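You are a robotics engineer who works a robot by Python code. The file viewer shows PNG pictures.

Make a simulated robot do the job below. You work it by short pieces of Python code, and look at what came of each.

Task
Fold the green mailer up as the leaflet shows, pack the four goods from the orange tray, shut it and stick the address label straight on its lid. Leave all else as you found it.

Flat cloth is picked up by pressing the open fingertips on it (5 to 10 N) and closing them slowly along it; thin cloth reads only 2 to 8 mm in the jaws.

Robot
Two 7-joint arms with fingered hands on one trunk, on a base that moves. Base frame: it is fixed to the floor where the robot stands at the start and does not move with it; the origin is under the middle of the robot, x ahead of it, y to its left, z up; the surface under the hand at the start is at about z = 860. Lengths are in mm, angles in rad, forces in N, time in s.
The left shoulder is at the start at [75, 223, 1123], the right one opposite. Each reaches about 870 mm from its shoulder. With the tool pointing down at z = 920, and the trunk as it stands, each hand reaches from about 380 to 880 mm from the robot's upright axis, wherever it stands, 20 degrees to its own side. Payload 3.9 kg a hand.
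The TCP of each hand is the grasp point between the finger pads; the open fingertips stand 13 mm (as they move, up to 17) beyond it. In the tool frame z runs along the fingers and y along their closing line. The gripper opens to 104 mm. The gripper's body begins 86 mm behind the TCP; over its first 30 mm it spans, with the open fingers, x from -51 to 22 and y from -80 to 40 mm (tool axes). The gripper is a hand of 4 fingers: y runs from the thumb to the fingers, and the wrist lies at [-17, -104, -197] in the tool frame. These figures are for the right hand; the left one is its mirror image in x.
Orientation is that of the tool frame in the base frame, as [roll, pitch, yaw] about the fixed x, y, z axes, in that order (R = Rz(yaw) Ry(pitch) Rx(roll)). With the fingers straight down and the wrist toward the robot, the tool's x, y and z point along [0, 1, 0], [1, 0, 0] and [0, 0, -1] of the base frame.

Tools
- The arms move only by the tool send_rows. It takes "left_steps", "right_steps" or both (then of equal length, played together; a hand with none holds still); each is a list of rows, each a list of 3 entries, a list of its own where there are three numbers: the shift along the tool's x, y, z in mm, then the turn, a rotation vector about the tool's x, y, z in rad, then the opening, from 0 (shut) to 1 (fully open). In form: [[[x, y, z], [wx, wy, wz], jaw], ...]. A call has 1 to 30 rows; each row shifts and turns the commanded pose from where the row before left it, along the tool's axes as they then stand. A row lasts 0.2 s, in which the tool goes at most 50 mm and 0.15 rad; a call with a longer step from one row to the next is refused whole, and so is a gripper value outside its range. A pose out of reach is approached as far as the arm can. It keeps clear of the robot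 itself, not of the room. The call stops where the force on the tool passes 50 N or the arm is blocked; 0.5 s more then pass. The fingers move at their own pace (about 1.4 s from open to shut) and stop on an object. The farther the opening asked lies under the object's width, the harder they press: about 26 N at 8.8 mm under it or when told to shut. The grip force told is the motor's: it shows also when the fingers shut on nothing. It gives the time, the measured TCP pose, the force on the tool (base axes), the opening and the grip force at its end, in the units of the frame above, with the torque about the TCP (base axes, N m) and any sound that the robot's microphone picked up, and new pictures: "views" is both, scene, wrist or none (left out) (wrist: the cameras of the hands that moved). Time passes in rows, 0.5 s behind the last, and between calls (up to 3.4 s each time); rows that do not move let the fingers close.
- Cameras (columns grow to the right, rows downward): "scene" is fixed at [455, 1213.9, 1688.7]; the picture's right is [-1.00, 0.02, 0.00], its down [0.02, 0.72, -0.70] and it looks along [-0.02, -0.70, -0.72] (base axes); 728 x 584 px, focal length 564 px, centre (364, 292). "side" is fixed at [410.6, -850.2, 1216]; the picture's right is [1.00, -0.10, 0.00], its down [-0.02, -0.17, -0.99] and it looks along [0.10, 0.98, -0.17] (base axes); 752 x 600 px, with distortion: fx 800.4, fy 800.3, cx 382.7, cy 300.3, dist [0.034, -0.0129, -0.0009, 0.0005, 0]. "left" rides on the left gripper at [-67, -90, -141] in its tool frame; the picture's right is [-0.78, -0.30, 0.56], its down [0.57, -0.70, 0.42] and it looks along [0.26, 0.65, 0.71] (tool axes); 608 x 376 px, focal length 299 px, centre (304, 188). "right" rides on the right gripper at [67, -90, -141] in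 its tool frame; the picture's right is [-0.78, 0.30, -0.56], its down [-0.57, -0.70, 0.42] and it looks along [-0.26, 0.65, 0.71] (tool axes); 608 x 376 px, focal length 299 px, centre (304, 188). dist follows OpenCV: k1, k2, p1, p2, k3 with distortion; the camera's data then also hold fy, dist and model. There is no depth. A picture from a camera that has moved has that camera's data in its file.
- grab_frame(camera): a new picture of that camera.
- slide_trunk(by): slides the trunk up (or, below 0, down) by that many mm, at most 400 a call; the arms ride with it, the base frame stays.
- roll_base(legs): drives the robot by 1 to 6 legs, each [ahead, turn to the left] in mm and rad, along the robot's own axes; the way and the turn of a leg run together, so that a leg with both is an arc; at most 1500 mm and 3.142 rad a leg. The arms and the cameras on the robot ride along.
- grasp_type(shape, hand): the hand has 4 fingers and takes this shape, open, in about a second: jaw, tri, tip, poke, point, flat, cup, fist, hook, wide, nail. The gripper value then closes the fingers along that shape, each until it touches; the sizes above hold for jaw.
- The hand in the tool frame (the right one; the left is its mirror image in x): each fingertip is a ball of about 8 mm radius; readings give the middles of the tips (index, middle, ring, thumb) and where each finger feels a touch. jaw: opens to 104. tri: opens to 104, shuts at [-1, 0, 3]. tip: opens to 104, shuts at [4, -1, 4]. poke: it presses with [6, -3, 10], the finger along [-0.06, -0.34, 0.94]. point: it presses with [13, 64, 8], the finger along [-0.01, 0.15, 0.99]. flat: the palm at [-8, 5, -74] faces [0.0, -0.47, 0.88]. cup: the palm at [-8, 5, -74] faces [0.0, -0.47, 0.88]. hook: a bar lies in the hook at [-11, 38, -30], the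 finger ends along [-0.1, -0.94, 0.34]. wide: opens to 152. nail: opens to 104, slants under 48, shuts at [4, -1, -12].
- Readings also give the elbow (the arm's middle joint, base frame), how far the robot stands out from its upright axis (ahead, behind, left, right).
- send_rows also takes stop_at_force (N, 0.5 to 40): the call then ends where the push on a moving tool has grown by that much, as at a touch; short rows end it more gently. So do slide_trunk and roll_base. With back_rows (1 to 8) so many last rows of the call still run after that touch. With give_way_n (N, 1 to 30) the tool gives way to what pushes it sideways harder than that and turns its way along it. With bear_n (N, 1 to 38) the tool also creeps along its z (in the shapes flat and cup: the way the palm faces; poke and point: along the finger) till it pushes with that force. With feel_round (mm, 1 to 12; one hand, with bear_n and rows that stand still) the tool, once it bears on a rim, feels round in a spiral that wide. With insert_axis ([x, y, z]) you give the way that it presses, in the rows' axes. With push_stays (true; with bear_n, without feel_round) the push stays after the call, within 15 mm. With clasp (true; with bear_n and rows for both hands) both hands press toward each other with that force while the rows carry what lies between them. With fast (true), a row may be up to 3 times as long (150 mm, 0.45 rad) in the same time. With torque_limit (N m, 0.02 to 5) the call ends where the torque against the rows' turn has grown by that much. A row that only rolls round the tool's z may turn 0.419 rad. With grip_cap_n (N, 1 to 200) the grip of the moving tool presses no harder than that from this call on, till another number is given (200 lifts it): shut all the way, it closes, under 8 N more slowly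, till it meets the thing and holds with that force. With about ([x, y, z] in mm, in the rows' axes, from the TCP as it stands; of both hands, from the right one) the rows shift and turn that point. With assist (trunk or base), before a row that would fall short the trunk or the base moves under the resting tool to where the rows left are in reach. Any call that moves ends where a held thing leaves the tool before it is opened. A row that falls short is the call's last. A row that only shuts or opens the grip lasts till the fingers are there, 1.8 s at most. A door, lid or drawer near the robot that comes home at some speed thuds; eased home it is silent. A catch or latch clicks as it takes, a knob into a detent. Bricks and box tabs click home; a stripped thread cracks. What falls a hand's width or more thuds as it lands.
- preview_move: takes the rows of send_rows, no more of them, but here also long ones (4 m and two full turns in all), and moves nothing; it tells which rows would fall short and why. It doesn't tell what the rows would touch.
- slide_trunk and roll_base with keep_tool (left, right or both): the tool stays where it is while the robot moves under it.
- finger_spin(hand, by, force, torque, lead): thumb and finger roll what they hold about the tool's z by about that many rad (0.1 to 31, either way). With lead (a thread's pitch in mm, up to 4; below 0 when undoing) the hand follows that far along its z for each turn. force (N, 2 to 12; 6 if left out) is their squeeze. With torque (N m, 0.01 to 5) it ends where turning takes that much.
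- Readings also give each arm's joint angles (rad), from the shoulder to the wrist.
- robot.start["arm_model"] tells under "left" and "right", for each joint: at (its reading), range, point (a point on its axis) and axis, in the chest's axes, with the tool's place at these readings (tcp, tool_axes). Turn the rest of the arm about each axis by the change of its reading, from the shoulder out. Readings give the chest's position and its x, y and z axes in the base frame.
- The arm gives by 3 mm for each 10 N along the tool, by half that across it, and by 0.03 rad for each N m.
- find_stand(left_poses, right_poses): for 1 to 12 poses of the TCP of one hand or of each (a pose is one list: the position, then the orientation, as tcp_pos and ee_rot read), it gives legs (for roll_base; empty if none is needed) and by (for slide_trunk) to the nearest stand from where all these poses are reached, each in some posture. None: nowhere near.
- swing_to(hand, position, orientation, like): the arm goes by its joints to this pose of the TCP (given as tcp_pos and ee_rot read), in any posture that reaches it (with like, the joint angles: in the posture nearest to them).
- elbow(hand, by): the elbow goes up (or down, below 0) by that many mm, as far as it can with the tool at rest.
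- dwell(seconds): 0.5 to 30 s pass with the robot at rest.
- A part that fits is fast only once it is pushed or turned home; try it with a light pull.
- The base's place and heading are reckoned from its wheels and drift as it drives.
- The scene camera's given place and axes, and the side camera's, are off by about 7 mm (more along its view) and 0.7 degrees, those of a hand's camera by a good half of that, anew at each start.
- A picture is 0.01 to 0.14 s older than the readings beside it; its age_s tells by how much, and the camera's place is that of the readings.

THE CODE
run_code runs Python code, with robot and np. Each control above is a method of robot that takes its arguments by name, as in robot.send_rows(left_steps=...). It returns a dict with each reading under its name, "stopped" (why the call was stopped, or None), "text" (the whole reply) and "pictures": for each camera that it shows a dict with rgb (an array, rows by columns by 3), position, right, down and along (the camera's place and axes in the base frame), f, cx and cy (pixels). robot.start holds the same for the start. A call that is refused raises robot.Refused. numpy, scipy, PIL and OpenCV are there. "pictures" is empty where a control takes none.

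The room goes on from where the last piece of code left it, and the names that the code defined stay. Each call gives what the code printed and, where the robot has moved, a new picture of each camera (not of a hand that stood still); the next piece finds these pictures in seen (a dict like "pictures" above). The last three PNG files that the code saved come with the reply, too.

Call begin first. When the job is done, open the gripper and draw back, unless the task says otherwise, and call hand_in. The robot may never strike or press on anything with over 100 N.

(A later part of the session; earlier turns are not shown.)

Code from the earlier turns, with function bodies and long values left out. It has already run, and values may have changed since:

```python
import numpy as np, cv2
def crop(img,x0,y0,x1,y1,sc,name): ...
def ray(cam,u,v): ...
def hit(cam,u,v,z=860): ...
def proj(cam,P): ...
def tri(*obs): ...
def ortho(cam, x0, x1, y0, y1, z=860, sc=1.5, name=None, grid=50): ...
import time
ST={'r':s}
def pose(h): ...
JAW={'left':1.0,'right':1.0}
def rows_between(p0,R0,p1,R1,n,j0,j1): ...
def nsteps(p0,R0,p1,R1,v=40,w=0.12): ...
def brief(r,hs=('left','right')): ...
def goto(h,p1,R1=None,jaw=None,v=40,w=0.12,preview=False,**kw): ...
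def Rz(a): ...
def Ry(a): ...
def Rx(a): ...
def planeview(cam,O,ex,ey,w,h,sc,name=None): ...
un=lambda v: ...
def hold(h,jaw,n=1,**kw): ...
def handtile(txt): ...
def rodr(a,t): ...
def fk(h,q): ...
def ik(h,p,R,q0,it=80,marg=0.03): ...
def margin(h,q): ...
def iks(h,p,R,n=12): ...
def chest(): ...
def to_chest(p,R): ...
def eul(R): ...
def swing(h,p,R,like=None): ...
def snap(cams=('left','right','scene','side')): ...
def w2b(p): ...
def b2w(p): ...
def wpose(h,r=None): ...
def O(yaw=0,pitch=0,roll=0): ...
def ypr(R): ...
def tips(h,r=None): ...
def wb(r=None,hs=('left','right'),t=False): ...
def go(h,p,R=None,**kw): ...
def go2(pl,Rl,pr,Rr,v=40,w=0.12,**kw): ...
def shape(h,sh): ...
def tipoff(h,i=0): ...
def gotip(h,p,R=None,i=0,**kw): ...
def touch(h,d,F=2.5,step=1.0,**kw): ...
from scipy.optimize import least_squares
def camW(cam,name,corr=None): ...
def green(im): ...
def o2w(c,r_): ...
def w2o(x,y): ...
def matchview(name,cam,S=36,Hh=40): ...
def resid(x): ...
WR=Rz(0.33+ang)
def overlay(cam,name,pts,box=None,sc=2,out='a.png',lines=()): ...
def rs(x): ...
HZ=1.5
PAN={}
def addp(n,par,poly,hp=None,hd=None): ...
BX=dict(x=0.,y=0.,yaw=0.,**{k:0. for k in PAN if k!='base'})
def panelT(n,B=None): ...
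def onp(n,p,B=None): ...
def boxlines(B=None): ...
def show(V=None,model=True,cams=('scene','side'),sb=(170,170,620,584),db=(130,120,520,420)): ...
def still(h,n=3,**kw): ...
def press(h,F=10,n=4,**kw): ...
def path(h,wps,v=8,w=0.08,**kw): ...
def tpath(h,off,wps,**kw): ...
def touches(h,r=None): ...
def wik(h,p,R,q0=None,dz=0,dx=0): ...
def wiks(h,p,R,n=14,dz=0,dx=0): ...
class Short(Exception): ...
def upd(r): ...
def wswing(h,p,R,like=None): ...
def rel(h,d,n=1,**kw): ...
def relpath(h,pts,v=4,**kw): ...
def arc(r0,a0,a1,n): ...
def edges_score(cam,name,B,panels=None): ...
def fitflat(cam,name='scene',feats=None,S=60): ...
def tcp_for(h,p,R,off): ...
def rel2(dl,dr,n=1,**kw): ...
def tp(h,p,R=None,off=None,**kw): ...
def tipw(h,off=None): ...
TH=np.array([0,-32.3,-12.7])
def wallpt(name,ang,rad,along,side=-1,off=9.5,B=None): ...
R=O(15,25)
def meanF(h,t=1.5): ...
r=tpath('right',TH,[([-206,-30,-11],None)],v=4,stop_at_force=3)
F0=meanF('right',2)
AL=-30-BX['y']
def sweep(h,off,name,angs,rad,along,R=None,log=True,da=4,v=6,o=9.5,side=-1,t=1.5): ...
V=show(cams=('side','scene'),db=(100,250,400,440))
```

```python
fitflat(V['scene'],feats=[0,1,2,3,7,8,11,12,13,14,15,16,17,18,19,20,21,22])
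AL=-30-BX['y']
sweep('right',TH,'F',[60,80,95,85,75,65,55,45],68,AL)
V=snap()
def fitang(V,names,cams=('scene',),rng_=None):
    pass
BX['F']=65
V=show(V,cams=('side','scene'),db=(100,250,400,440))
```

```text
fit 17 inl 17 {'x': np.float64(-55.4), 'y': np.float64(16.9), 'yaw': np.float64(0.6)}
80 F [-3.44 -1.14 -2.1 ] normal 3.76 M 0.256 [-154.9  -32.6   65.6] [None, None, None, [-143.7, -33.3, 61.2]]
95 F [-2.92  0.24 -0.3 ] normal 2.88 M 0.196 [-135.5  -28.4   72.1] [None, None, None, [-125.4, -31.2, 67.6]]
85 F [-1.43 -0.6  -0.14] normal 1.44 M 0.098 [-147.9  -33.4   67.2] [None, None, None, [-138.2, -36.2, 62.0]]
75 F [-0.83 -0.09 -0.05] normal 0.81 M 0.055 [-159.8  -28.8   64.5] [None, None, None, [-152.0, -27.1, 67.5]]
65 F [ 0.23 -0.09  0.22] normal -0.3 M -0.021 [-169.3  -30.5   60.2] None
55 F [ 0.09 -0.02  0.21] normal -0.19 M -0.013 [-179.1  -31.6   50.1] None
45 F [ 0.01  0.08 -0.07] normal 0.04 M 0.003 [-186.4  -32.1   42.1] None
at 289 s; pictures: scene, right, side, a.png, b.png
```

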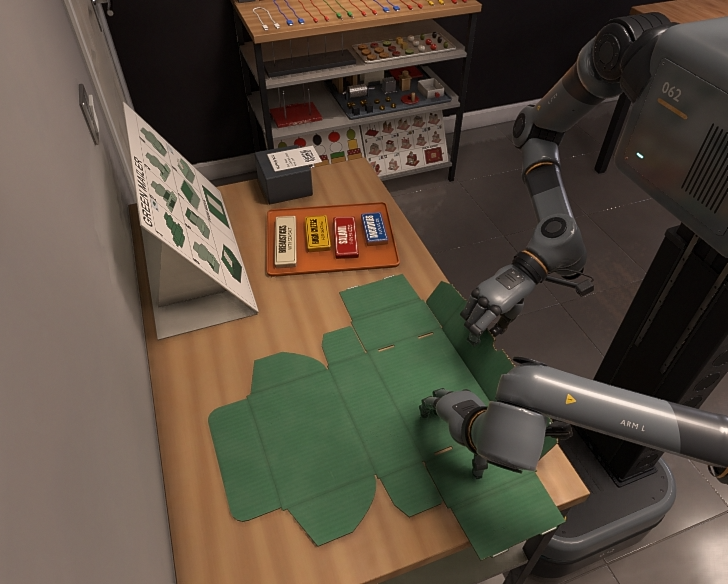

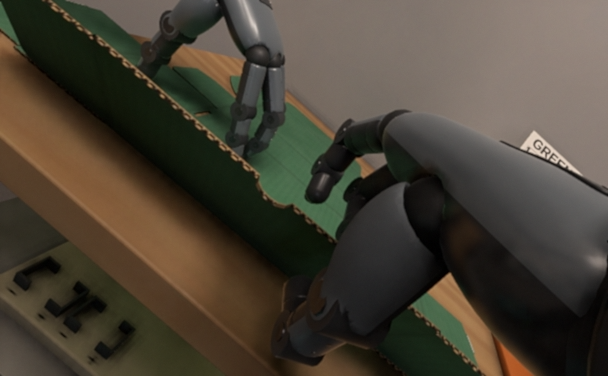

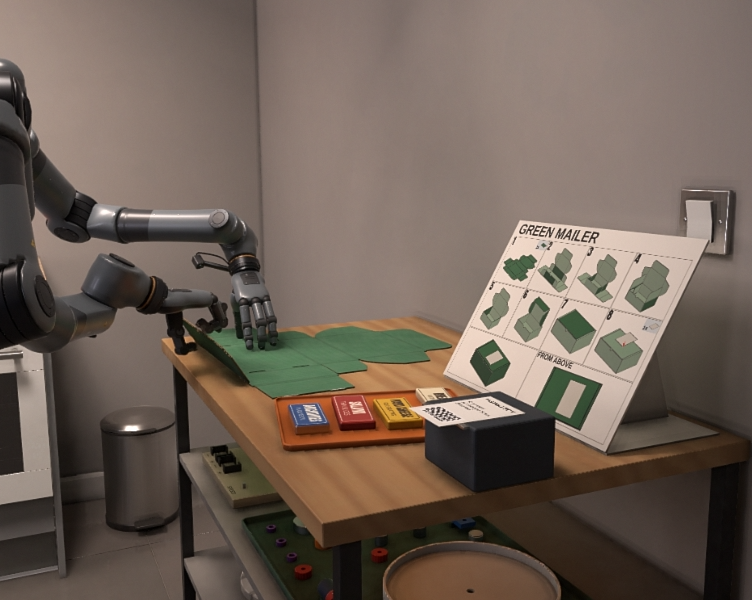

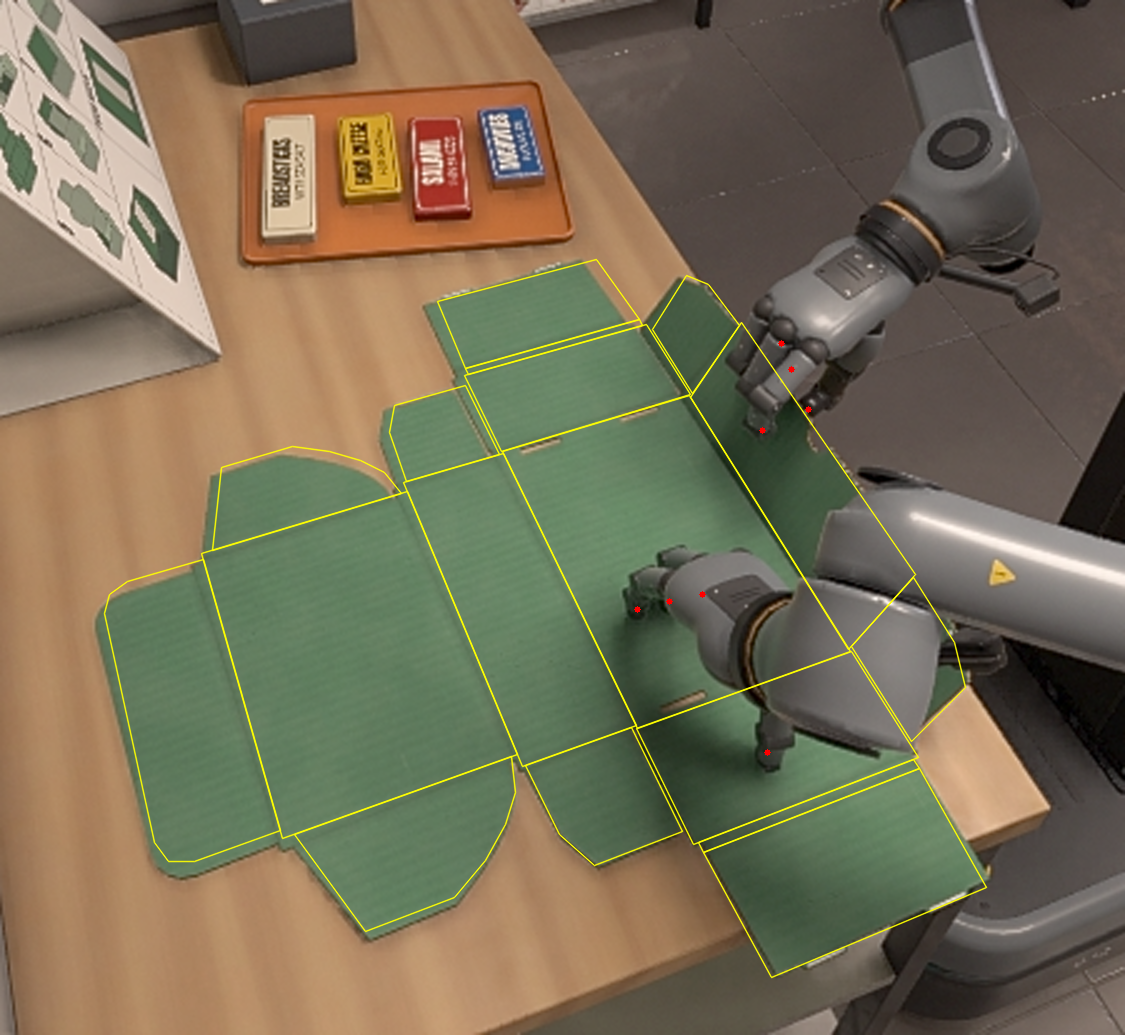

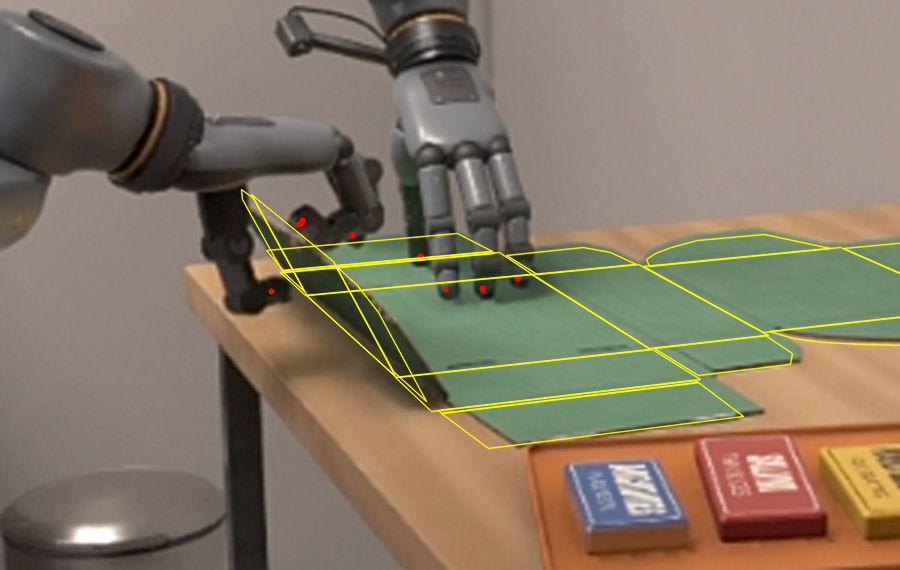

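```python
def masks(cam):
    im=cv2.GaussianBlur(cam['rgb'],(0,0),0.6).astype(np.float32);S=im.sum(-1)+20
    g=(im[...,1]-im[...,0])/S; gb=(im[...,1]-im[...,2])/S
    G=np.clip((g+0.02)/0.06,0,1)*(gb>0.02)*(g>0.015)
    Wd=np.clip((-g-0.02)/0.06,0,1)*(gb>0.03)
    return G,Wd
def render(c,B,shp,ss=2):
    M=np.zeros((shp[0]*ss,shp[1]*ss),np.uint8)
    for n,P in PAN.items():
        for dz in(-1.5,1.5):
            pts=onp(n,P['poly']+[0,0,dz],B)
            d=(pts-c['position'])@c['along']
            if d.min()<15:
                out=[]
                for i in range(len(pts)):
                    j=(i+1)%len(pts)
                    if d[i]>=15: out.append(pts[i])
                    if (d[i]>=15)!=(d[j]>=15): out.append(pts[i]+(pts[j]-pts[i])*(15-d[i])/(d[j]-d[i]))
                if len(out)<3: continue
                pts=np.array(out)
            uv=np.clip((proj(c,pts)+.5)*ss-.5,-2e4,2e4)
            cv2.fillPoly(M,[np.round(uv*16).astype(np.int32)],255,cv2.LINE_8,4)
    return cv2.resize(M,(shp[1],shp[0]),interpolation=cv2.INTER_AREA)/255.
def autofit(V,keys,cams=('scene','side','left','right'),steps=(6,3,1.5,0.7),wt=None):
    D=[]
    for n in cams:
        c=camW(V[n],n);G,Wd=masks(V[n]);shp=G.shape
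        near=cv2.dilate((render(c,BX,shp)>0).astype(np.uint8),np.ones((61,61),np.uint8))
        w={'scene':1,'side':0.6,'left':0.15,'right':0.15}[n]
        D.append((c,shp,(Wd-G*near)*w+0.04*w))
    cost=lambda B:sum((render(c,B,shp)*K).sum() for c,shp,K in D)
    best=cost(BX)
    for st in steps:
        for it in range(6):
            imp=False
            for k in keys:
                for sg in(1,-1):
                    B=dict(BX);B[k]+=sg*st*(0.25 if k=='yaw' else 1)
                    cc=cost(B)
                    if cc<best: best=cc;BX.update(B);imp=True;break
            if not imp:break
    print({k:round(float(BX[k]),1) for k in keys})
def manfit(V,obs,keys):
    "obs: (cam,(u,v),panel,(x,y))"
    def f(x):
        B=dict(BX);B.update(dict(zip(keys,x)))
        return np.concatenate([proj(camW(V[c],c),onp(n,[p[0],p[1],p[2] if len(p)>2 else HZ],B))-uv for c,uv,n,p in obs])
    so=least_squares(f,[BX[k] for k in keys]);BX.update(dict(zip(keys,so.x)));print({k:round(float(BX[k]),1) for k in keys},np.round(f(so.x),1))
def handcaps(h,sh,j=1.0):
    C=[]
    def ch(pts,r): 
        for a,b in zip(pts[:-1],pts[1:]): C.append((np.array(a,float),np.array(b,float),r))
    ch([(-17,-104,-197),(-17,-95,-185)],58);ch([(-17,-71,-160),(-17,-54,-145)],36)
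    for x in(-32,-12,6): ch([(x*0.7-4,-48,-117),(x,25,-83)],17)
    ch([(70,-97,-150),(67,-92,-143)],20);ch([(70,-97,-150),(0,-75,-175)],10)
    L=lambda a,b:np.array(a,float)*j+np.array(b,float)*(1-j)
    curled=lambda x:[(x,33,-78),(x,24,-27),(x,-3,-34),(x,-7,-52)]
    if sh in('jaw','tip','tri'):
        F=[[(x0*0.8-2,35,-78),L((x0,63,-41),(x1,36,-30)),L((x0,65,-14),(x1,19,-8)),L((x0,60,3),(x1,7,3))] for x0,x1 in((12,7),(-11,-11),(-35,-30))]
        if sh=='tip': F[1:]=[curled(-11),curled(-30)]
        T=[(4,-30,-87),L((0,-40,-49),(0,-27,-47)),L((0,-51,-17),(0,-13,-16)),L((0,-60,1),(0,-8,3))]
    elif sh=='point':
        F=[[(9,35,-78),(11,52,-40),(12,59,-19),(12.6,63.2,0)],curled(-11),curled(-30)];T=[(4,-30,-87),(12,-24,-45),(16,3,-27),(18,30,-26)]
    elif sh=='poke':
        F=[[(9,35,-78),(8,15,-45),(7,-2,-22),(6,-12,-3)],curled(-11),curled(-30)];T=[(4,-30,-87),(12,-26,-45),(16,-3,-35),(17,17,-44)]
    elif sh=='nail':
        k=j/0.45
        F=[[(9,35,-78),(10,40+12*k,-40),(10,20+23*k,-20),(10,4+25*k,-12.5)],curled(-11),curled(-30)];T=[(4,-30,-87),(0,-30-14*k,-51),(0,-26-24*k,-19),(0,-7-25*k,-12.7)]
    elif sh=='flat':
        F=[[(x*.7-3,35,-78),(x,y,z)] for x,y,z in((16,93,-20),(-11,106,-19),(-39,96,-23))];T=[(4,-30,-95),(41,56,-47)]
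    elif sh=='wide':
        F=[[(x*.8-2,35,-78),(x,73,-58),(x,85,-35),(x,84,-14)] for x in(15,-11,-37)];T=[(4,-30,-87),(0,-46,-52),(0,-62,-28),(0,-84,-15)]
    else: raise ValueError(sh)
    for f in F: ch(f[:3],9.5);ch(f[2:],8) if len(f)>3 else None
    ch(T[:2],14);ch(T[1:3],10) if len(T)>2 else None;ch(T[2:],8.5) if len(T)>3 else None
    if h=='left': C=[(a*[-1,1,1],b*[-1,1,1],r) for a,b,r in C]
    return C
def spheres(h,p,R,sh,j=1.0,q=None):
    S=[]
    caps=[(p+R@a,p+R@b,r) for a,b,r in handcaps(h,sh,j)]
    if q is not None:
        c,C=chest();P=np.array([b2w(c+C@a) for a in fk(h,q)[2]])
        caps+=[(P[1],P[3],58),(P[3],P[5],48)]
    for a,b,r in caps:
        n=max(2,int(np.linalg.norm(b-a)/(r*0.5))+1)
        for t in np.linspace(0,1,n): S.append([*(a+(b-a)*t),r])
    return np.array(S)
def cursph(h):
    p,R=wpose(h);return spheres(h,p,R,ST['r'][h+'_shape'],JAW[h],ST['r'][h+'_joint angles'])
from matplotlib.path import Path as MPath
```

```text
Traceback (most recent call last):
  File "code34", line 91, in <module>
    from matplotlib.path import Path as MPath
ModuleNotFoundError: No module named 'matplotlib'
at 289 s; pictures: none, as the robot has not moved
```

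```python
def pdist(n,Pts,B=None):
    R,t=panelT(n,B);L=(Pts-t)@R;poly=PAN[n]['poly'][:,:2];xy=L[:,:2]
    d2=np.full(len(L),1e9);ins=np.zeros(len(L),bool)
    for i in range(len(poly)):
        a,b=poly[i],poly[(i+1)%len(poly)];u=np.clip((xy-a)@(b-a)/((b-a)@(b-a)),0,1)
        d2=np.minimum(d2,np.linalg.norm(xy-a-u[:,None]*(b-a),axis=1))
        if a[1]!=b[1]: ins^=((a[1]>xy[:,1])!=(b[1]>xy[:,1]))&(xy[:,0]<(b[0]-a[0])*(xy[:,1]-a[1])/(b[1]-a[1])+a[0])
    d2[ins]=0
    return np.hypot(d2,np.maximum(np.abs(L[:,2]-HZ)-1.5,0))
def clear(S,B=None,lim=15,skip=()):
    out={}
    for n in PAN:
        if n in skip: continue
        d=pdist(n,S[:,:3],B)-S[:,3];i=d.argmin()
        if d[i]<lim: out[n]=(round(float(d[i])),np.round(S[i]).astype(int).tolist())
    d=S[:,2]-S[:,3];on=(S[:,0]>-192)&(S[:,1]<272)
    if on.any() and d[on].min()<lim: out['table']=round(float(d[on].min()))
    return out
def ssd(A,B): return float((np.linalg.norm(A[:,None,:3]-B[None,:,:3],axis=2)-A[:,None,3]-B[None,:,3]).min())
t0=time.time();autofit(V,['x','y','yaw','F']);print(time.time()-t0)
V=show(V,cams=('scene','hands'))
for h in('left','right'): print(clear(cursph(h)))
print(ssd(cursph('left'),cursph('right')))
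```

```text
{'x': -50.1, 'y': 15.4, 'yaw': 2.1, 'F': 61.1}
2.7089462280273438
{'base': (1, [-57, 65, 12, 8]), 'oL': (-1, [-46, 185, 10, 8]), 'table': 2}
{'F': (-7, [-162, -57, 74, 10])}
80.62491683997757
at 289 s; pictures: a.png, c.png
```

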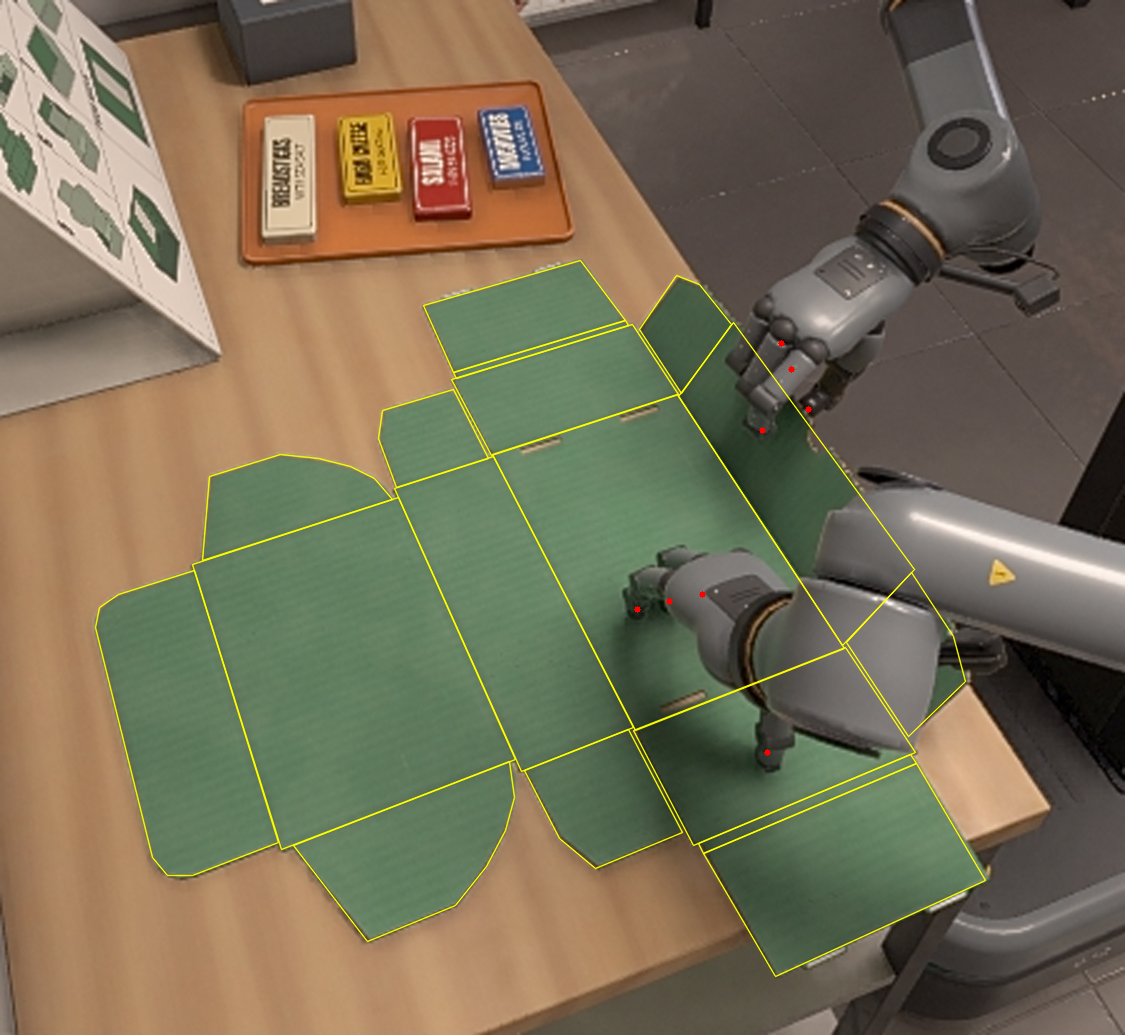

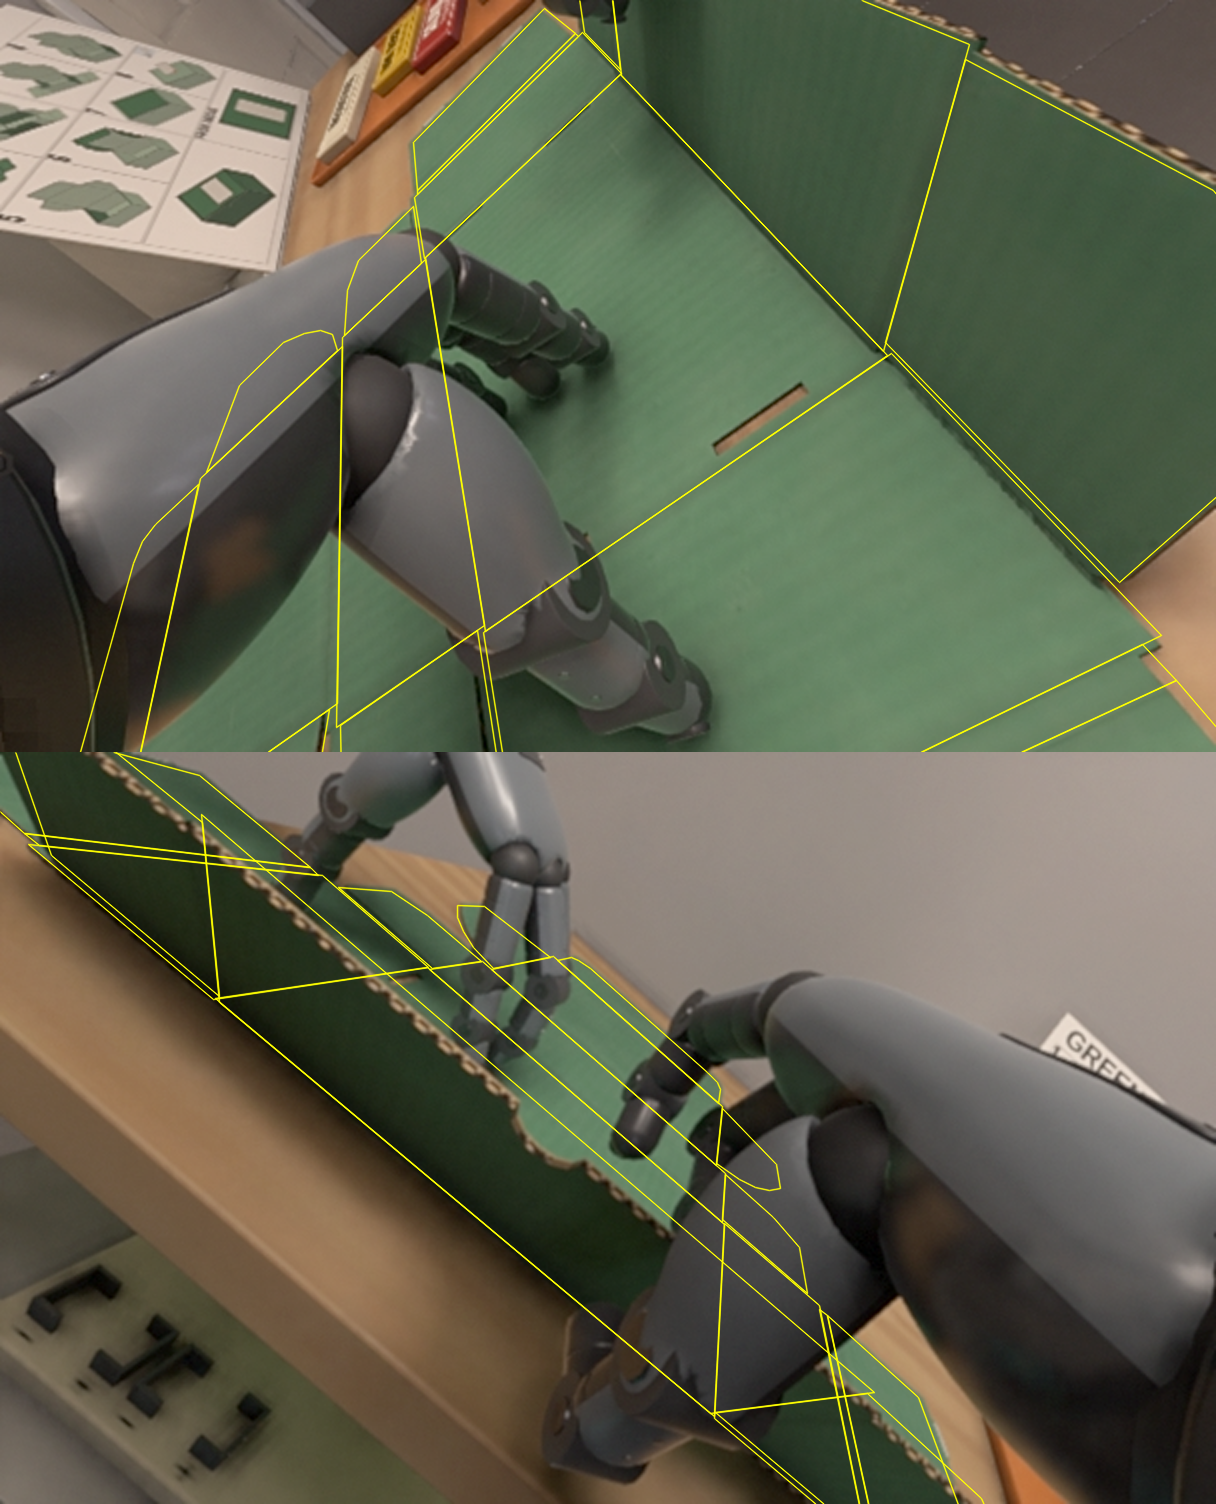

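```python
relpath('right',[[0,0,14],[-10,-5,40],[-10,-20,75]],v=8); wb(hs=['right'])
shape('right','jaw')
V=snap(); autofit(V,['x','y','yaw','F'])
V=show(V,cams=('hands','side'),db=(100,250,400,440))
```

```text
r: p=[-163.6, -41.8, 121.8] ypr=[15.0, 24.9, 0.1] F=[-0.2, 0.5, 0.9] op=46.8 g=0.0 q=[-0.02, 0.8, -1.12, 2.38, -0.67, -1.11, 1.23]
   | left_touch: [-, [8.3, 62.9, 11.8], -, [-3.6, -65.3, 8.1]]
{'x': -50.1, 'y': 15.4, 'yaw': 2.1, 'F': 61.1}
at 295 s; pictures: scene, right, side, b.png, c.png
```

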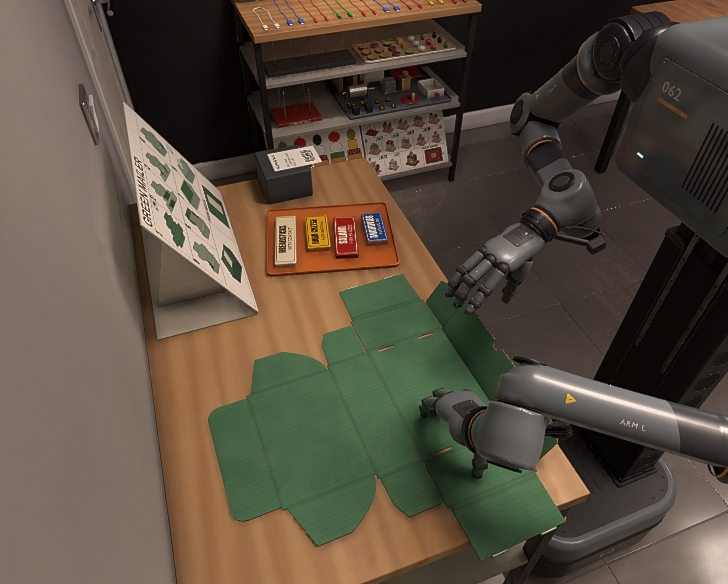

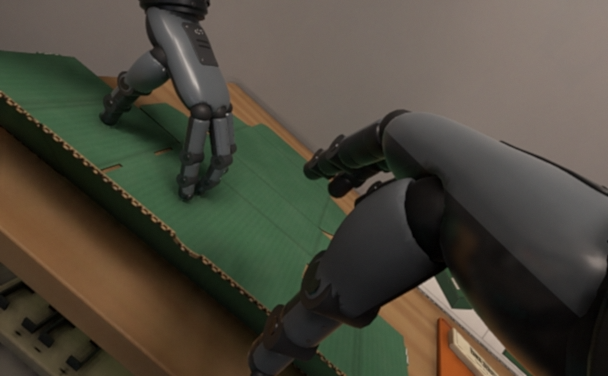

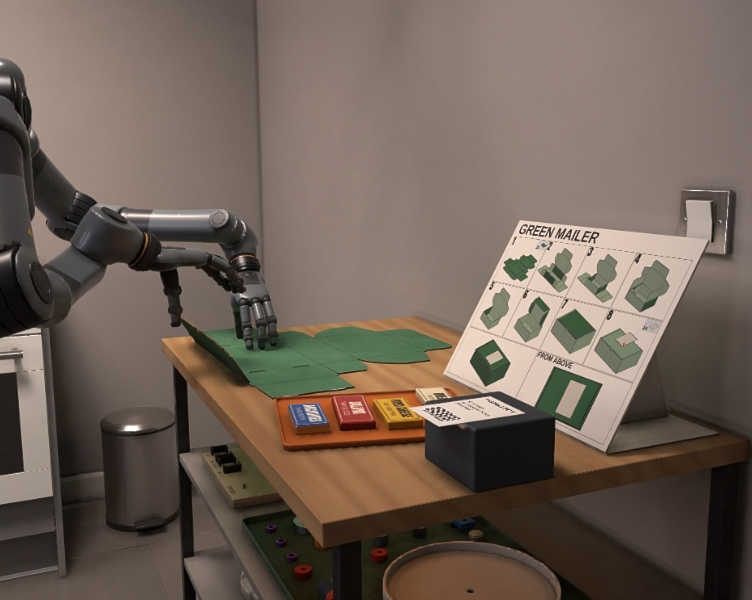

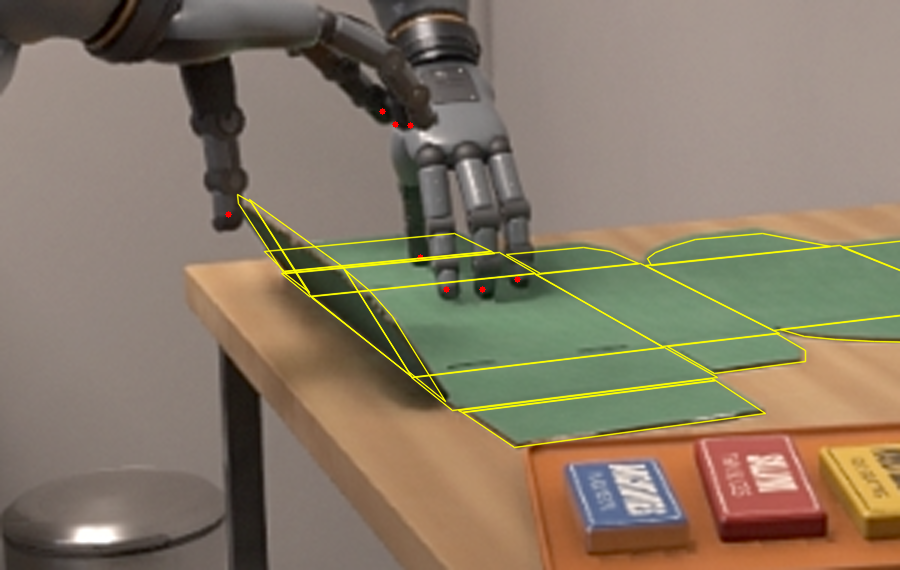

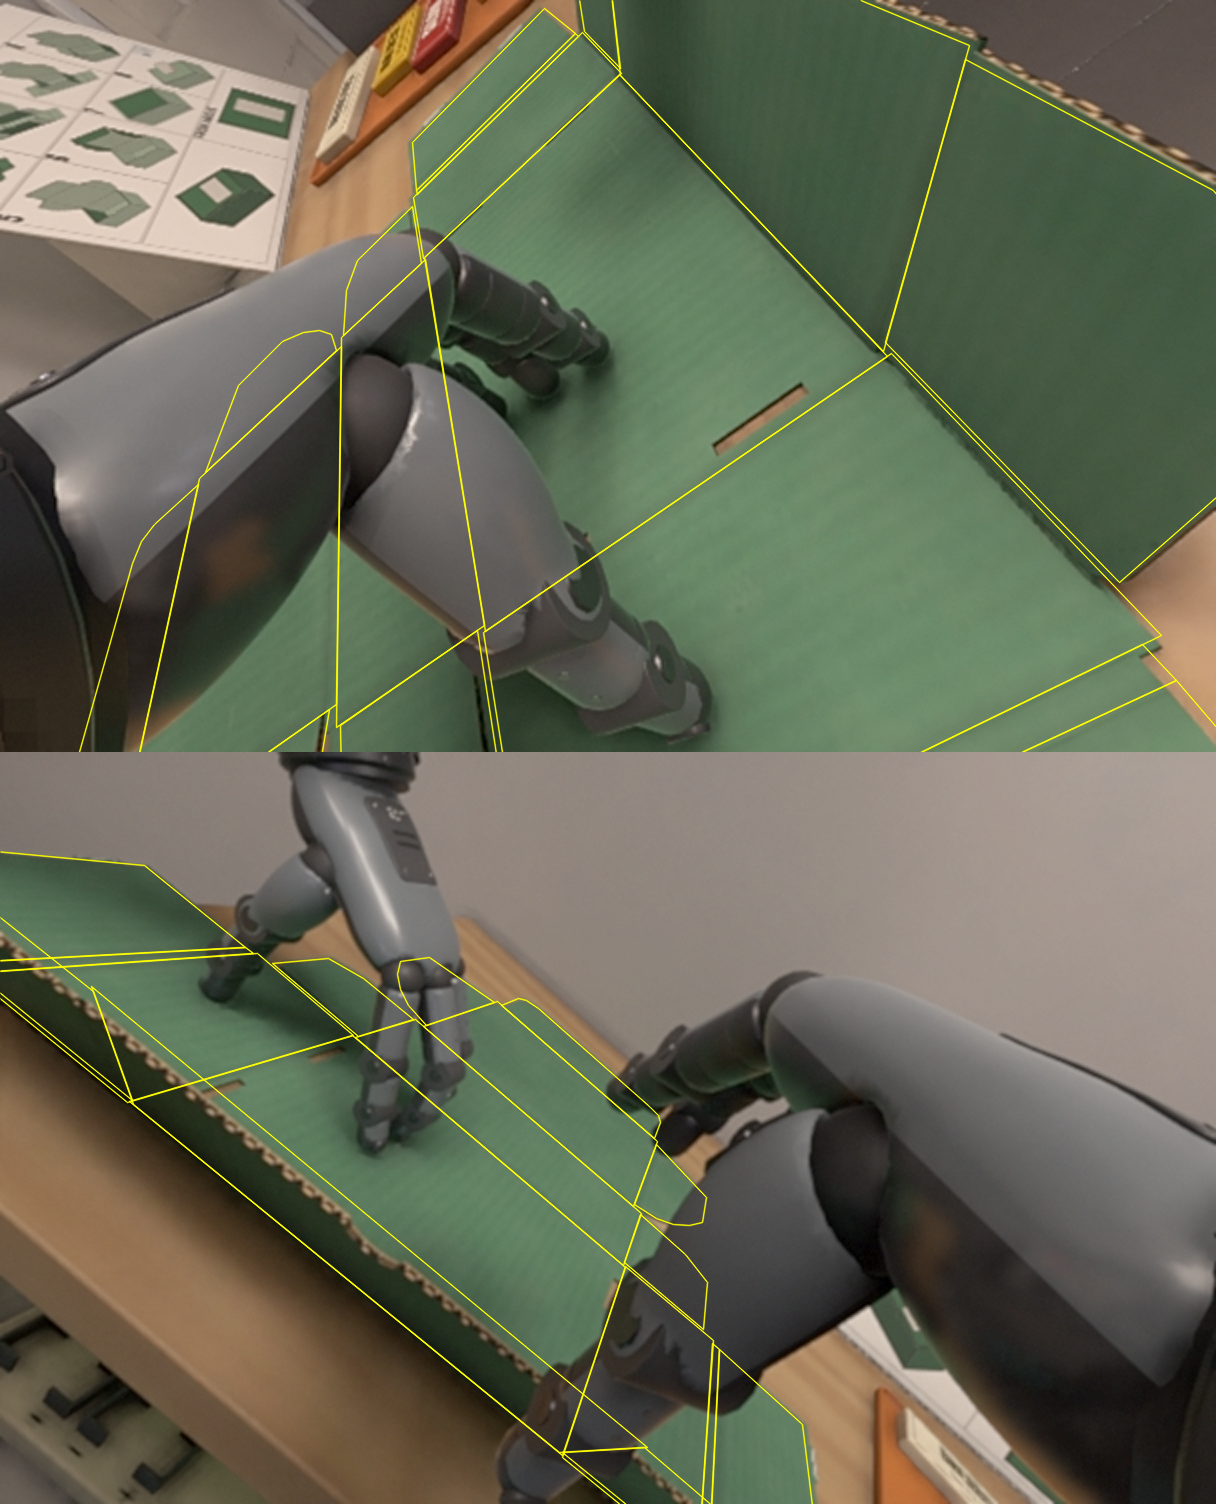

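```python
BX['F']=58.5
def panelT(n,B=None):
    B=BX if B is None else B
    if n=='base':
        R,t=Rz(np.radians(B['yaw'])),np.array([B['x'],B['y'],0.])
        if B.get('tilt'):
            Ri=rodr(np.array([0,1.,0]),np.radians(B['tilt']));hp=PAN['B']['hp'];return R@Ri,t+R@(hp-Ri@hp)
        return R,t
    P=PAN[n];R,t=panelT(P['par'],B);Ri=rodr(P['hd'],np.radians(B[n]))
    return R@Ri,t+R@(P['hp']-Ri@P['hp'])
def Bw(**k): return {**BX,**k}
def OB(yaw=0,pitch=0,roll=0): return O(yaw+BX['yaw'],pitch,roll)
for yb,yaw in ((60,-90),(100,-90),(100,-100),(100,-75)):
    p=onp('base',[112,yb,13]);R=OB(yaw,2.5)
    q,e=wik('left',p,R,ST['r']['left_joint angles']);S=spheres('left',p,R,'jaw',1,q)
    print(yb,yaw,np.round(q,2),round(e,3))
    for t in (45,55,65):
        B=Bw(tilt=t,B=t);pr=wallpt('F',58.5,52,-50,off=0,B=B);Rr=OB(0,31.5-t)
        qr,er=wik('right',pr,Rr,ST['r']['right_joint angles'])
        print('   ',t,clear(S,B,40,skip=('B','eBL','lid','dL','base','oL')),round(ssd(S,spheres('right',pr,Rr,'jaw',0,qr))),round(er,3),round(margin('right',qr),2))
```

```text
60 -90 [ 0.79  0.49 -0.73  1.14  1.48 -1.18 -1.12] 0.0
    45 {'eFL': (23, [-45, 233, 229, 48]), 'table': 1} 118 0.0 0.12
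    55 {'F': (38, [-11, 175, 152, 20]), 'eFL': (1, [-21, 225, 224, 48]), 'table': 1} 107 0.001 0.04
    65 {'F': (26, [-11, 175, 152, 20]), 'eFL': (-17, [2, 217, 219, 48]), 'sL': (29, [-14, 180, 159, 20]), 'iL': (34, [-14, 180, 159, 20]), 'table': 1} 98 0.0 0.04
100 -90 [ 0.77  0.55 -0.7   1.15  1.52 -1.21 -1.18] 0.0
    45 {'table': 1} 144 0.0 0.12
    55 {'eFL': (18, [-16, 220, 159, 20]), 'sL': (38, [-12, 215, 152, 20]), 'iL': (39, [-12, 215, 152, 20]), 'table': 1} 135 0.001 0.04
    65 {'eFL': (0, [-16, 220, 159, 20]), 'sL': (13, [-12, 215, 152, 20]), 'iL': (13, [-16, 220, 159, 20]), 'table': 1} 128 0.0 0.04
100 -100 [ 0.85  0.5  -0.72  1.    1.59 -1.32 -1.39] 0.0
    45 {'table': 1} 143 0.0 0.12
    55 {'eFL': (25, [-29, 256, 234, 48]), 'table': 1} 135 0.001 0.04
    65 {'eFL': (9, [-5, 251, 229, 48]), 'sL': (29, [5, 226, 152, 20]), 'iL': (29, [5, 226, 152, 20]), 'table': 1} 128 0.0 0.04
100 -75 [ 0.65  0.6  -0.68  1.34  1.37 -1.06 -0.85] 0.001
    45 {'eFL': (16, [-39, 198, 159, 20]), 'sL': (37, [41, 177, 9, 8]), 'table': 1} 147 0.0 0.12
    55 {'eFL': (-7, [-39, 198, 159, 20]), 'sL': (24, [-39, 198, 159, 20]), 'iL': (27, [-39, 198, 159, 20]), 'table': 1} 136 0.001 0.04
    65 {'eFL': (-19, [-35, 194, 152, 20]), 'sL': (5, [-39, 198, 159, 20]), 'iL': (10, [-39, 198, 159, 20]), 'table': 1} 128 0.0 0.04
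at 295 s; pictures: none, as the robot has not moved
```

```python
rel('left',[0,0,20],3)
r=upd(robot.slide_trunk(by=60)); wb(r)
p=onp('base',[112,100,0]);R=OB(-97,2.5)
go('left',[p[0],p[1],50],R); go('left',[p[0],p[1],22],R)
r=touch('left',[0,0,-12],F=3); r=press('left',20,6); wb(r,['left'],t=True)
hold('right',0.55,3)
Rr=OB(0,31.5); pg=wallpt('F',58.5,54,-45,off=0); pa=wallpt('F',58.5,115,-45,off=0)
r=path('right',[(pa+[0,0,40],Rr),(pa,Rr)],v=25); wb(r,['right'],t=True)
r=path('right',[(pg,Rr)],v=10); wb(r,['right'],t=True)
V=show(cams=('side',),db=(100,250,400,440))
```

```text
l: p=[-46.3, 127.0, 82.3] ypr=[-90.0, 2.7, 0.1] F=[-0.4, 0.0, -0.6] op=102.7 g=0.0 q=[0.47, 0.79, -0.66, 1.73, 1.46, -1.17, -0.98]
 r: p=[-162.8, -42.7, 179.2] ypr=[15.0, 24.8, 0.1] F=[-0.0, 0.5, 0.6] op=97.4 g=0.0 q=[-0.02, 0.8, -1.12, 2.38, -0.67, -1.11, 1.23]
 l: p=[58.9, 118.7, 11.4] ypr=[-95.2, 3.1, 0.5] F=[-3.1, 1.8, 19.4] op=98.7 g=0.0 q=[0.87, 0.36, -0.7, 0.7, 1.56, -1.24, -1.55]
    tips [[41.7, 63.2, 11.2], [64.3, 59.1, 10.9], [88.7, 56.2, 14.5], [64.0, 179.7, 9.8]]
   | left_mean force: [-2.96, 0.54, 16.64]
   | left_touch: [-, [9.1, 62.5, 12.2], -, [-0.2, -61.6, 5.5]]
   | right_mean force: [-0.01, 0.06, 0.01]
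 r: p=[-185.2, -34.3, 99.4] ypr=[2.1, 31.6, -0.1] F=[0.0, -0.2, 1.2] op=56.2 g=0.1 q=[-0.12, 0.62, -1.22, 2.02, -1.14, -1.17, 1.61]
    tips [[-153.3, -23.1, 114.4], [-152.0, -44.4, 115.1], [-151.6, -66.4, 118.0], [-214.9, -35.9, 77.6]]
   | left_touch: [-, [9.0, 63.5, 12.0], -, [-0.5, -62.7, 4.6]]
 r: p=[-154.1, -33.2, 47.1] ypr=[1.9, 31.2, 0.1] F=[-0.1, -0.1, -0.3] op=56.2 g=0.1 q=[-0.06, 0.56, -1.18, 1.81, -1.13, -1.08, 1.72]
    tips [[-122.1, -22.0, 62.0], [-120.8, -43.4, 62.6], [-120.4, -65.4, 65.4], [-183.9, -34.7, 25.5]]
   | left_touch: [-, [9.1, 62.6, 12.5], -, [0.0, -64.1, 4.8]]
at 311 s; pictures: scene, right, left, side, b.png
```

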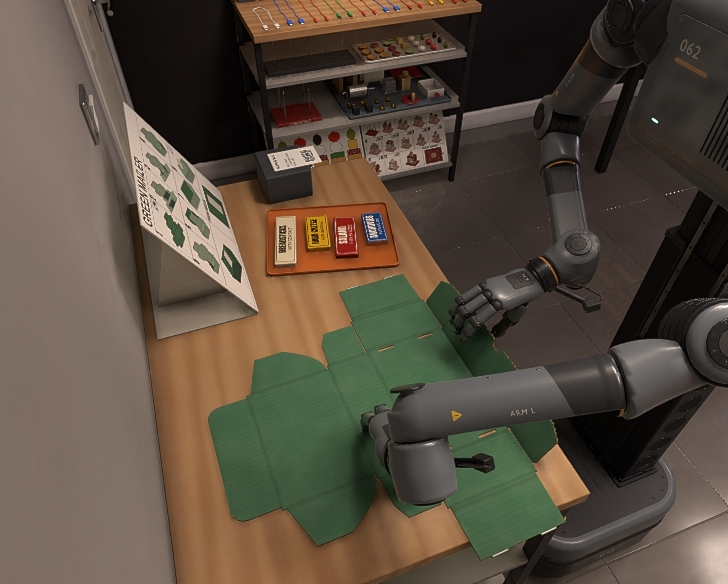

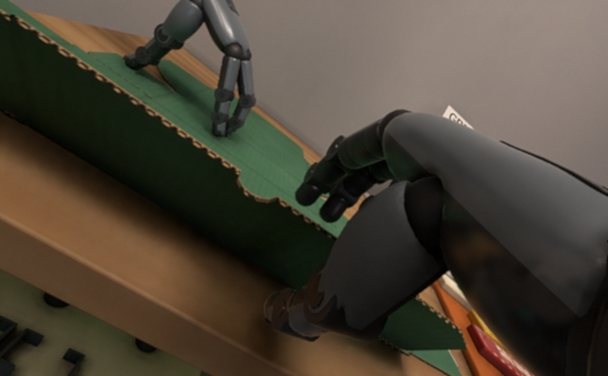

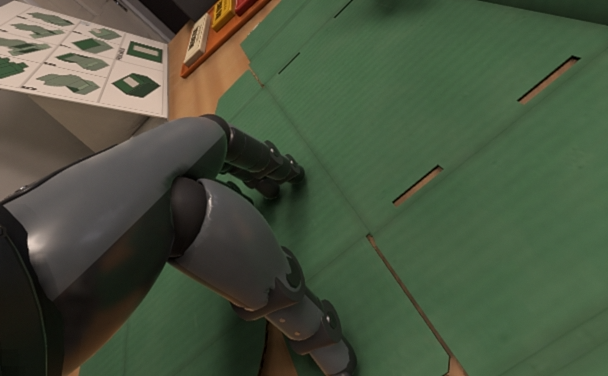

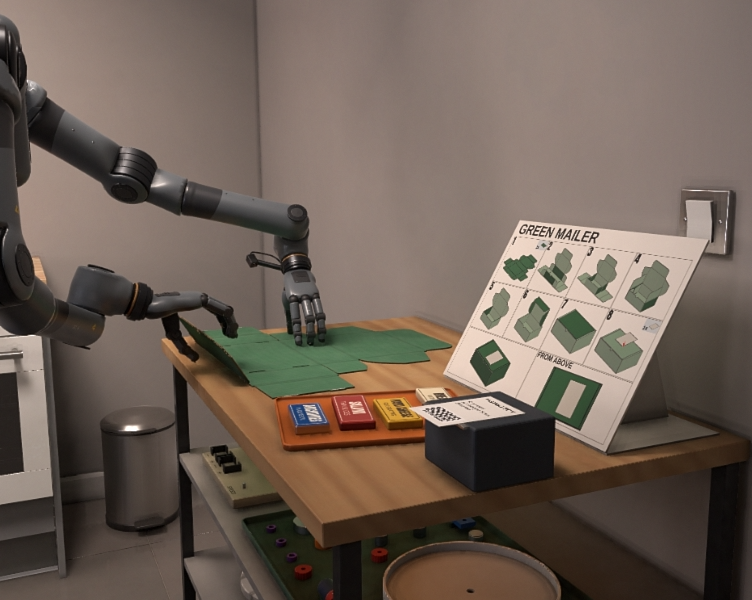

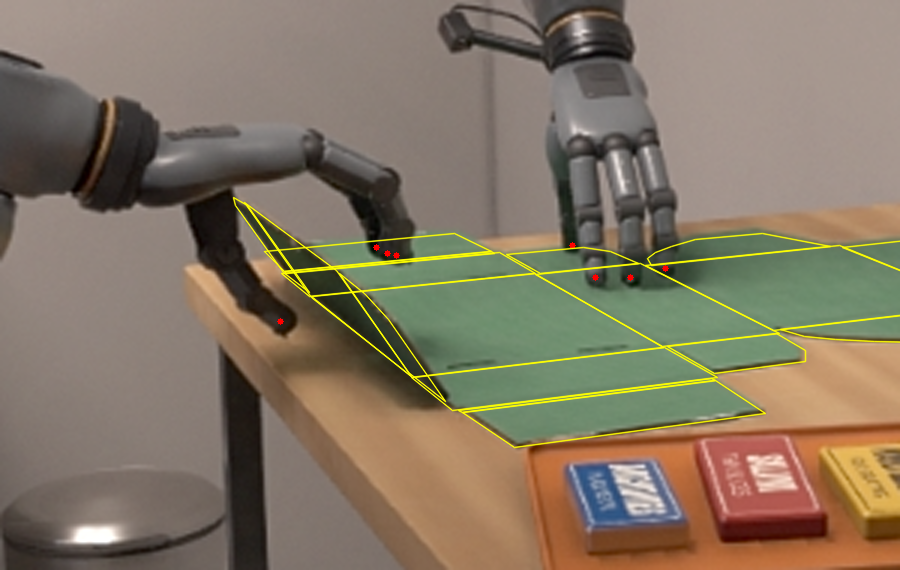

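```python
r=path('right',[(wpose('right')[0],None,0.25)],v=10); r=hold('right',0.0,1,grip_cap_n=15); r=still('right',3); wb(r,['right'],t=True); print(touches('right'))
p0g,R0g=wpose('right')
def about(p,R,c,ax,deg):
    Q=rodr(un(ax),np.radians(deg));return c+Q@(p-c),Q@R
hc=onp('base',[77.5,0,2.5]);hax=Rz(np.radians(BX['yaw']))@[0,1,0]
for a0,a1 in((0,8),(8,20),(20,36)):
    r=path('right',[about(p0g,R0g,hc,hax,a) for a in np.linspace(a0,a1,5)[1:]],v=8); wb(r,['right']); print(meanF('right',1))
    if r['stopped']: break
BX.update(tilt=36,B=36)
V=show(cams=('side','scene'),db=(100,180,450,440))
```

```text
r: p=[-154.1, -33.2, 47.1] ypr=[2.1, 31.3, 0.1] F=[0.0, 0.0, 0.6] op=0.0 g=15.0 q=[-0.06, 0.57, -1.18, 1.81, -1.13, -1.08, 1.72]
    tips [[-148.9, -25.8, 45.9], [-147.8, -43.8, 46.7], [-148.2, -62.9, 48.8], [-161.0, -33.5, 39.4]]
   | left_mean force: [-2.96, -0.43, 18.74]
   | left_touch: [-, [9.0, 62.8, 12.0], -, [0.0, -65.0, 5.0]]
   | right_mean force: [0.3, 0.6, 0.31]
   | right_touch: [[7.0, -0.4, 3.2], [-10.6, -1.2, 4.1], [-30.4, -1.6, 1.1], [0.4, -3.7, 1.9]]
[[-153.1, -26.2, 44.2], [-152.6, -43.8, 43.0], [-153.8, -63.6, 45.3], [-156.3, -32.9, 43.6]]
 r: p=[-147.0, -34.4, 70.6] ypr=[2.3, 23.5, -0.1] F=[3.2, 1.6, -1.8] op=0.0 g=15.1 q=[-0.04, 0.56, -1.14, 1.96, -0.88, -1.12, 1.48]
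   | left_touch: [-, [9.0, 63.4, 13.6], -, [-0.8, -65.8, 4.7]]
   | right_touch: [[7.2, -1.3, 4.5], [-10.7, -0.4, 4.5], [-30.4, -1.7, 0.5], [0.0, -3.7, 2.0]]
[ 1.32511529  0.88998285 -1.45      ]
 r: p=[-126.2, -31.8, 108.4] ypr=[2.2, 11.1, 0.3] F=[1.6, -0.8, -3.1] op=0.0 g=15.3 q=[0.04, 0.48, -1.04, 2.1, -0.48, -1.31, 1.16]
   | left_touch: [-, [8.3, 62.5, 12.3], -, [0.7, -64.2, 4.2]]
   | right_touch: [[7.2, -0.7, 4.3], [-10.9, -1.6, 4.2], [-29.5, -1.3, 1.2], [-0.1, -3.3, 3.3]]
[ 1.24483713 -0.59973371 -2.73      ]
 r: p=[-94.8, -29.9, 147.9] ypr=[2.0, -5.0, 0.1] F=[1.8, -0.2, -4.4] op=0.0 g=15.1 q=[0.24, 0.34, -0.85, 2.08, -0.04, -1.63, 0.94]
   | left_touch: [-, [7.7, 62.3, 12.5], -, [0.1, -65.8, 3.5]]
   | right_touch: [[7.4, -0.1, 5.2], [-11.5, 0.0, 3.5], [-29.7, -0.7, 0.4], [-0.2, -3.7, 1.6]]
[ 1.24581219 -0.88433703 -3.91      ]
at 324 s; pictures: scene, right, side, a.png, b.png
```

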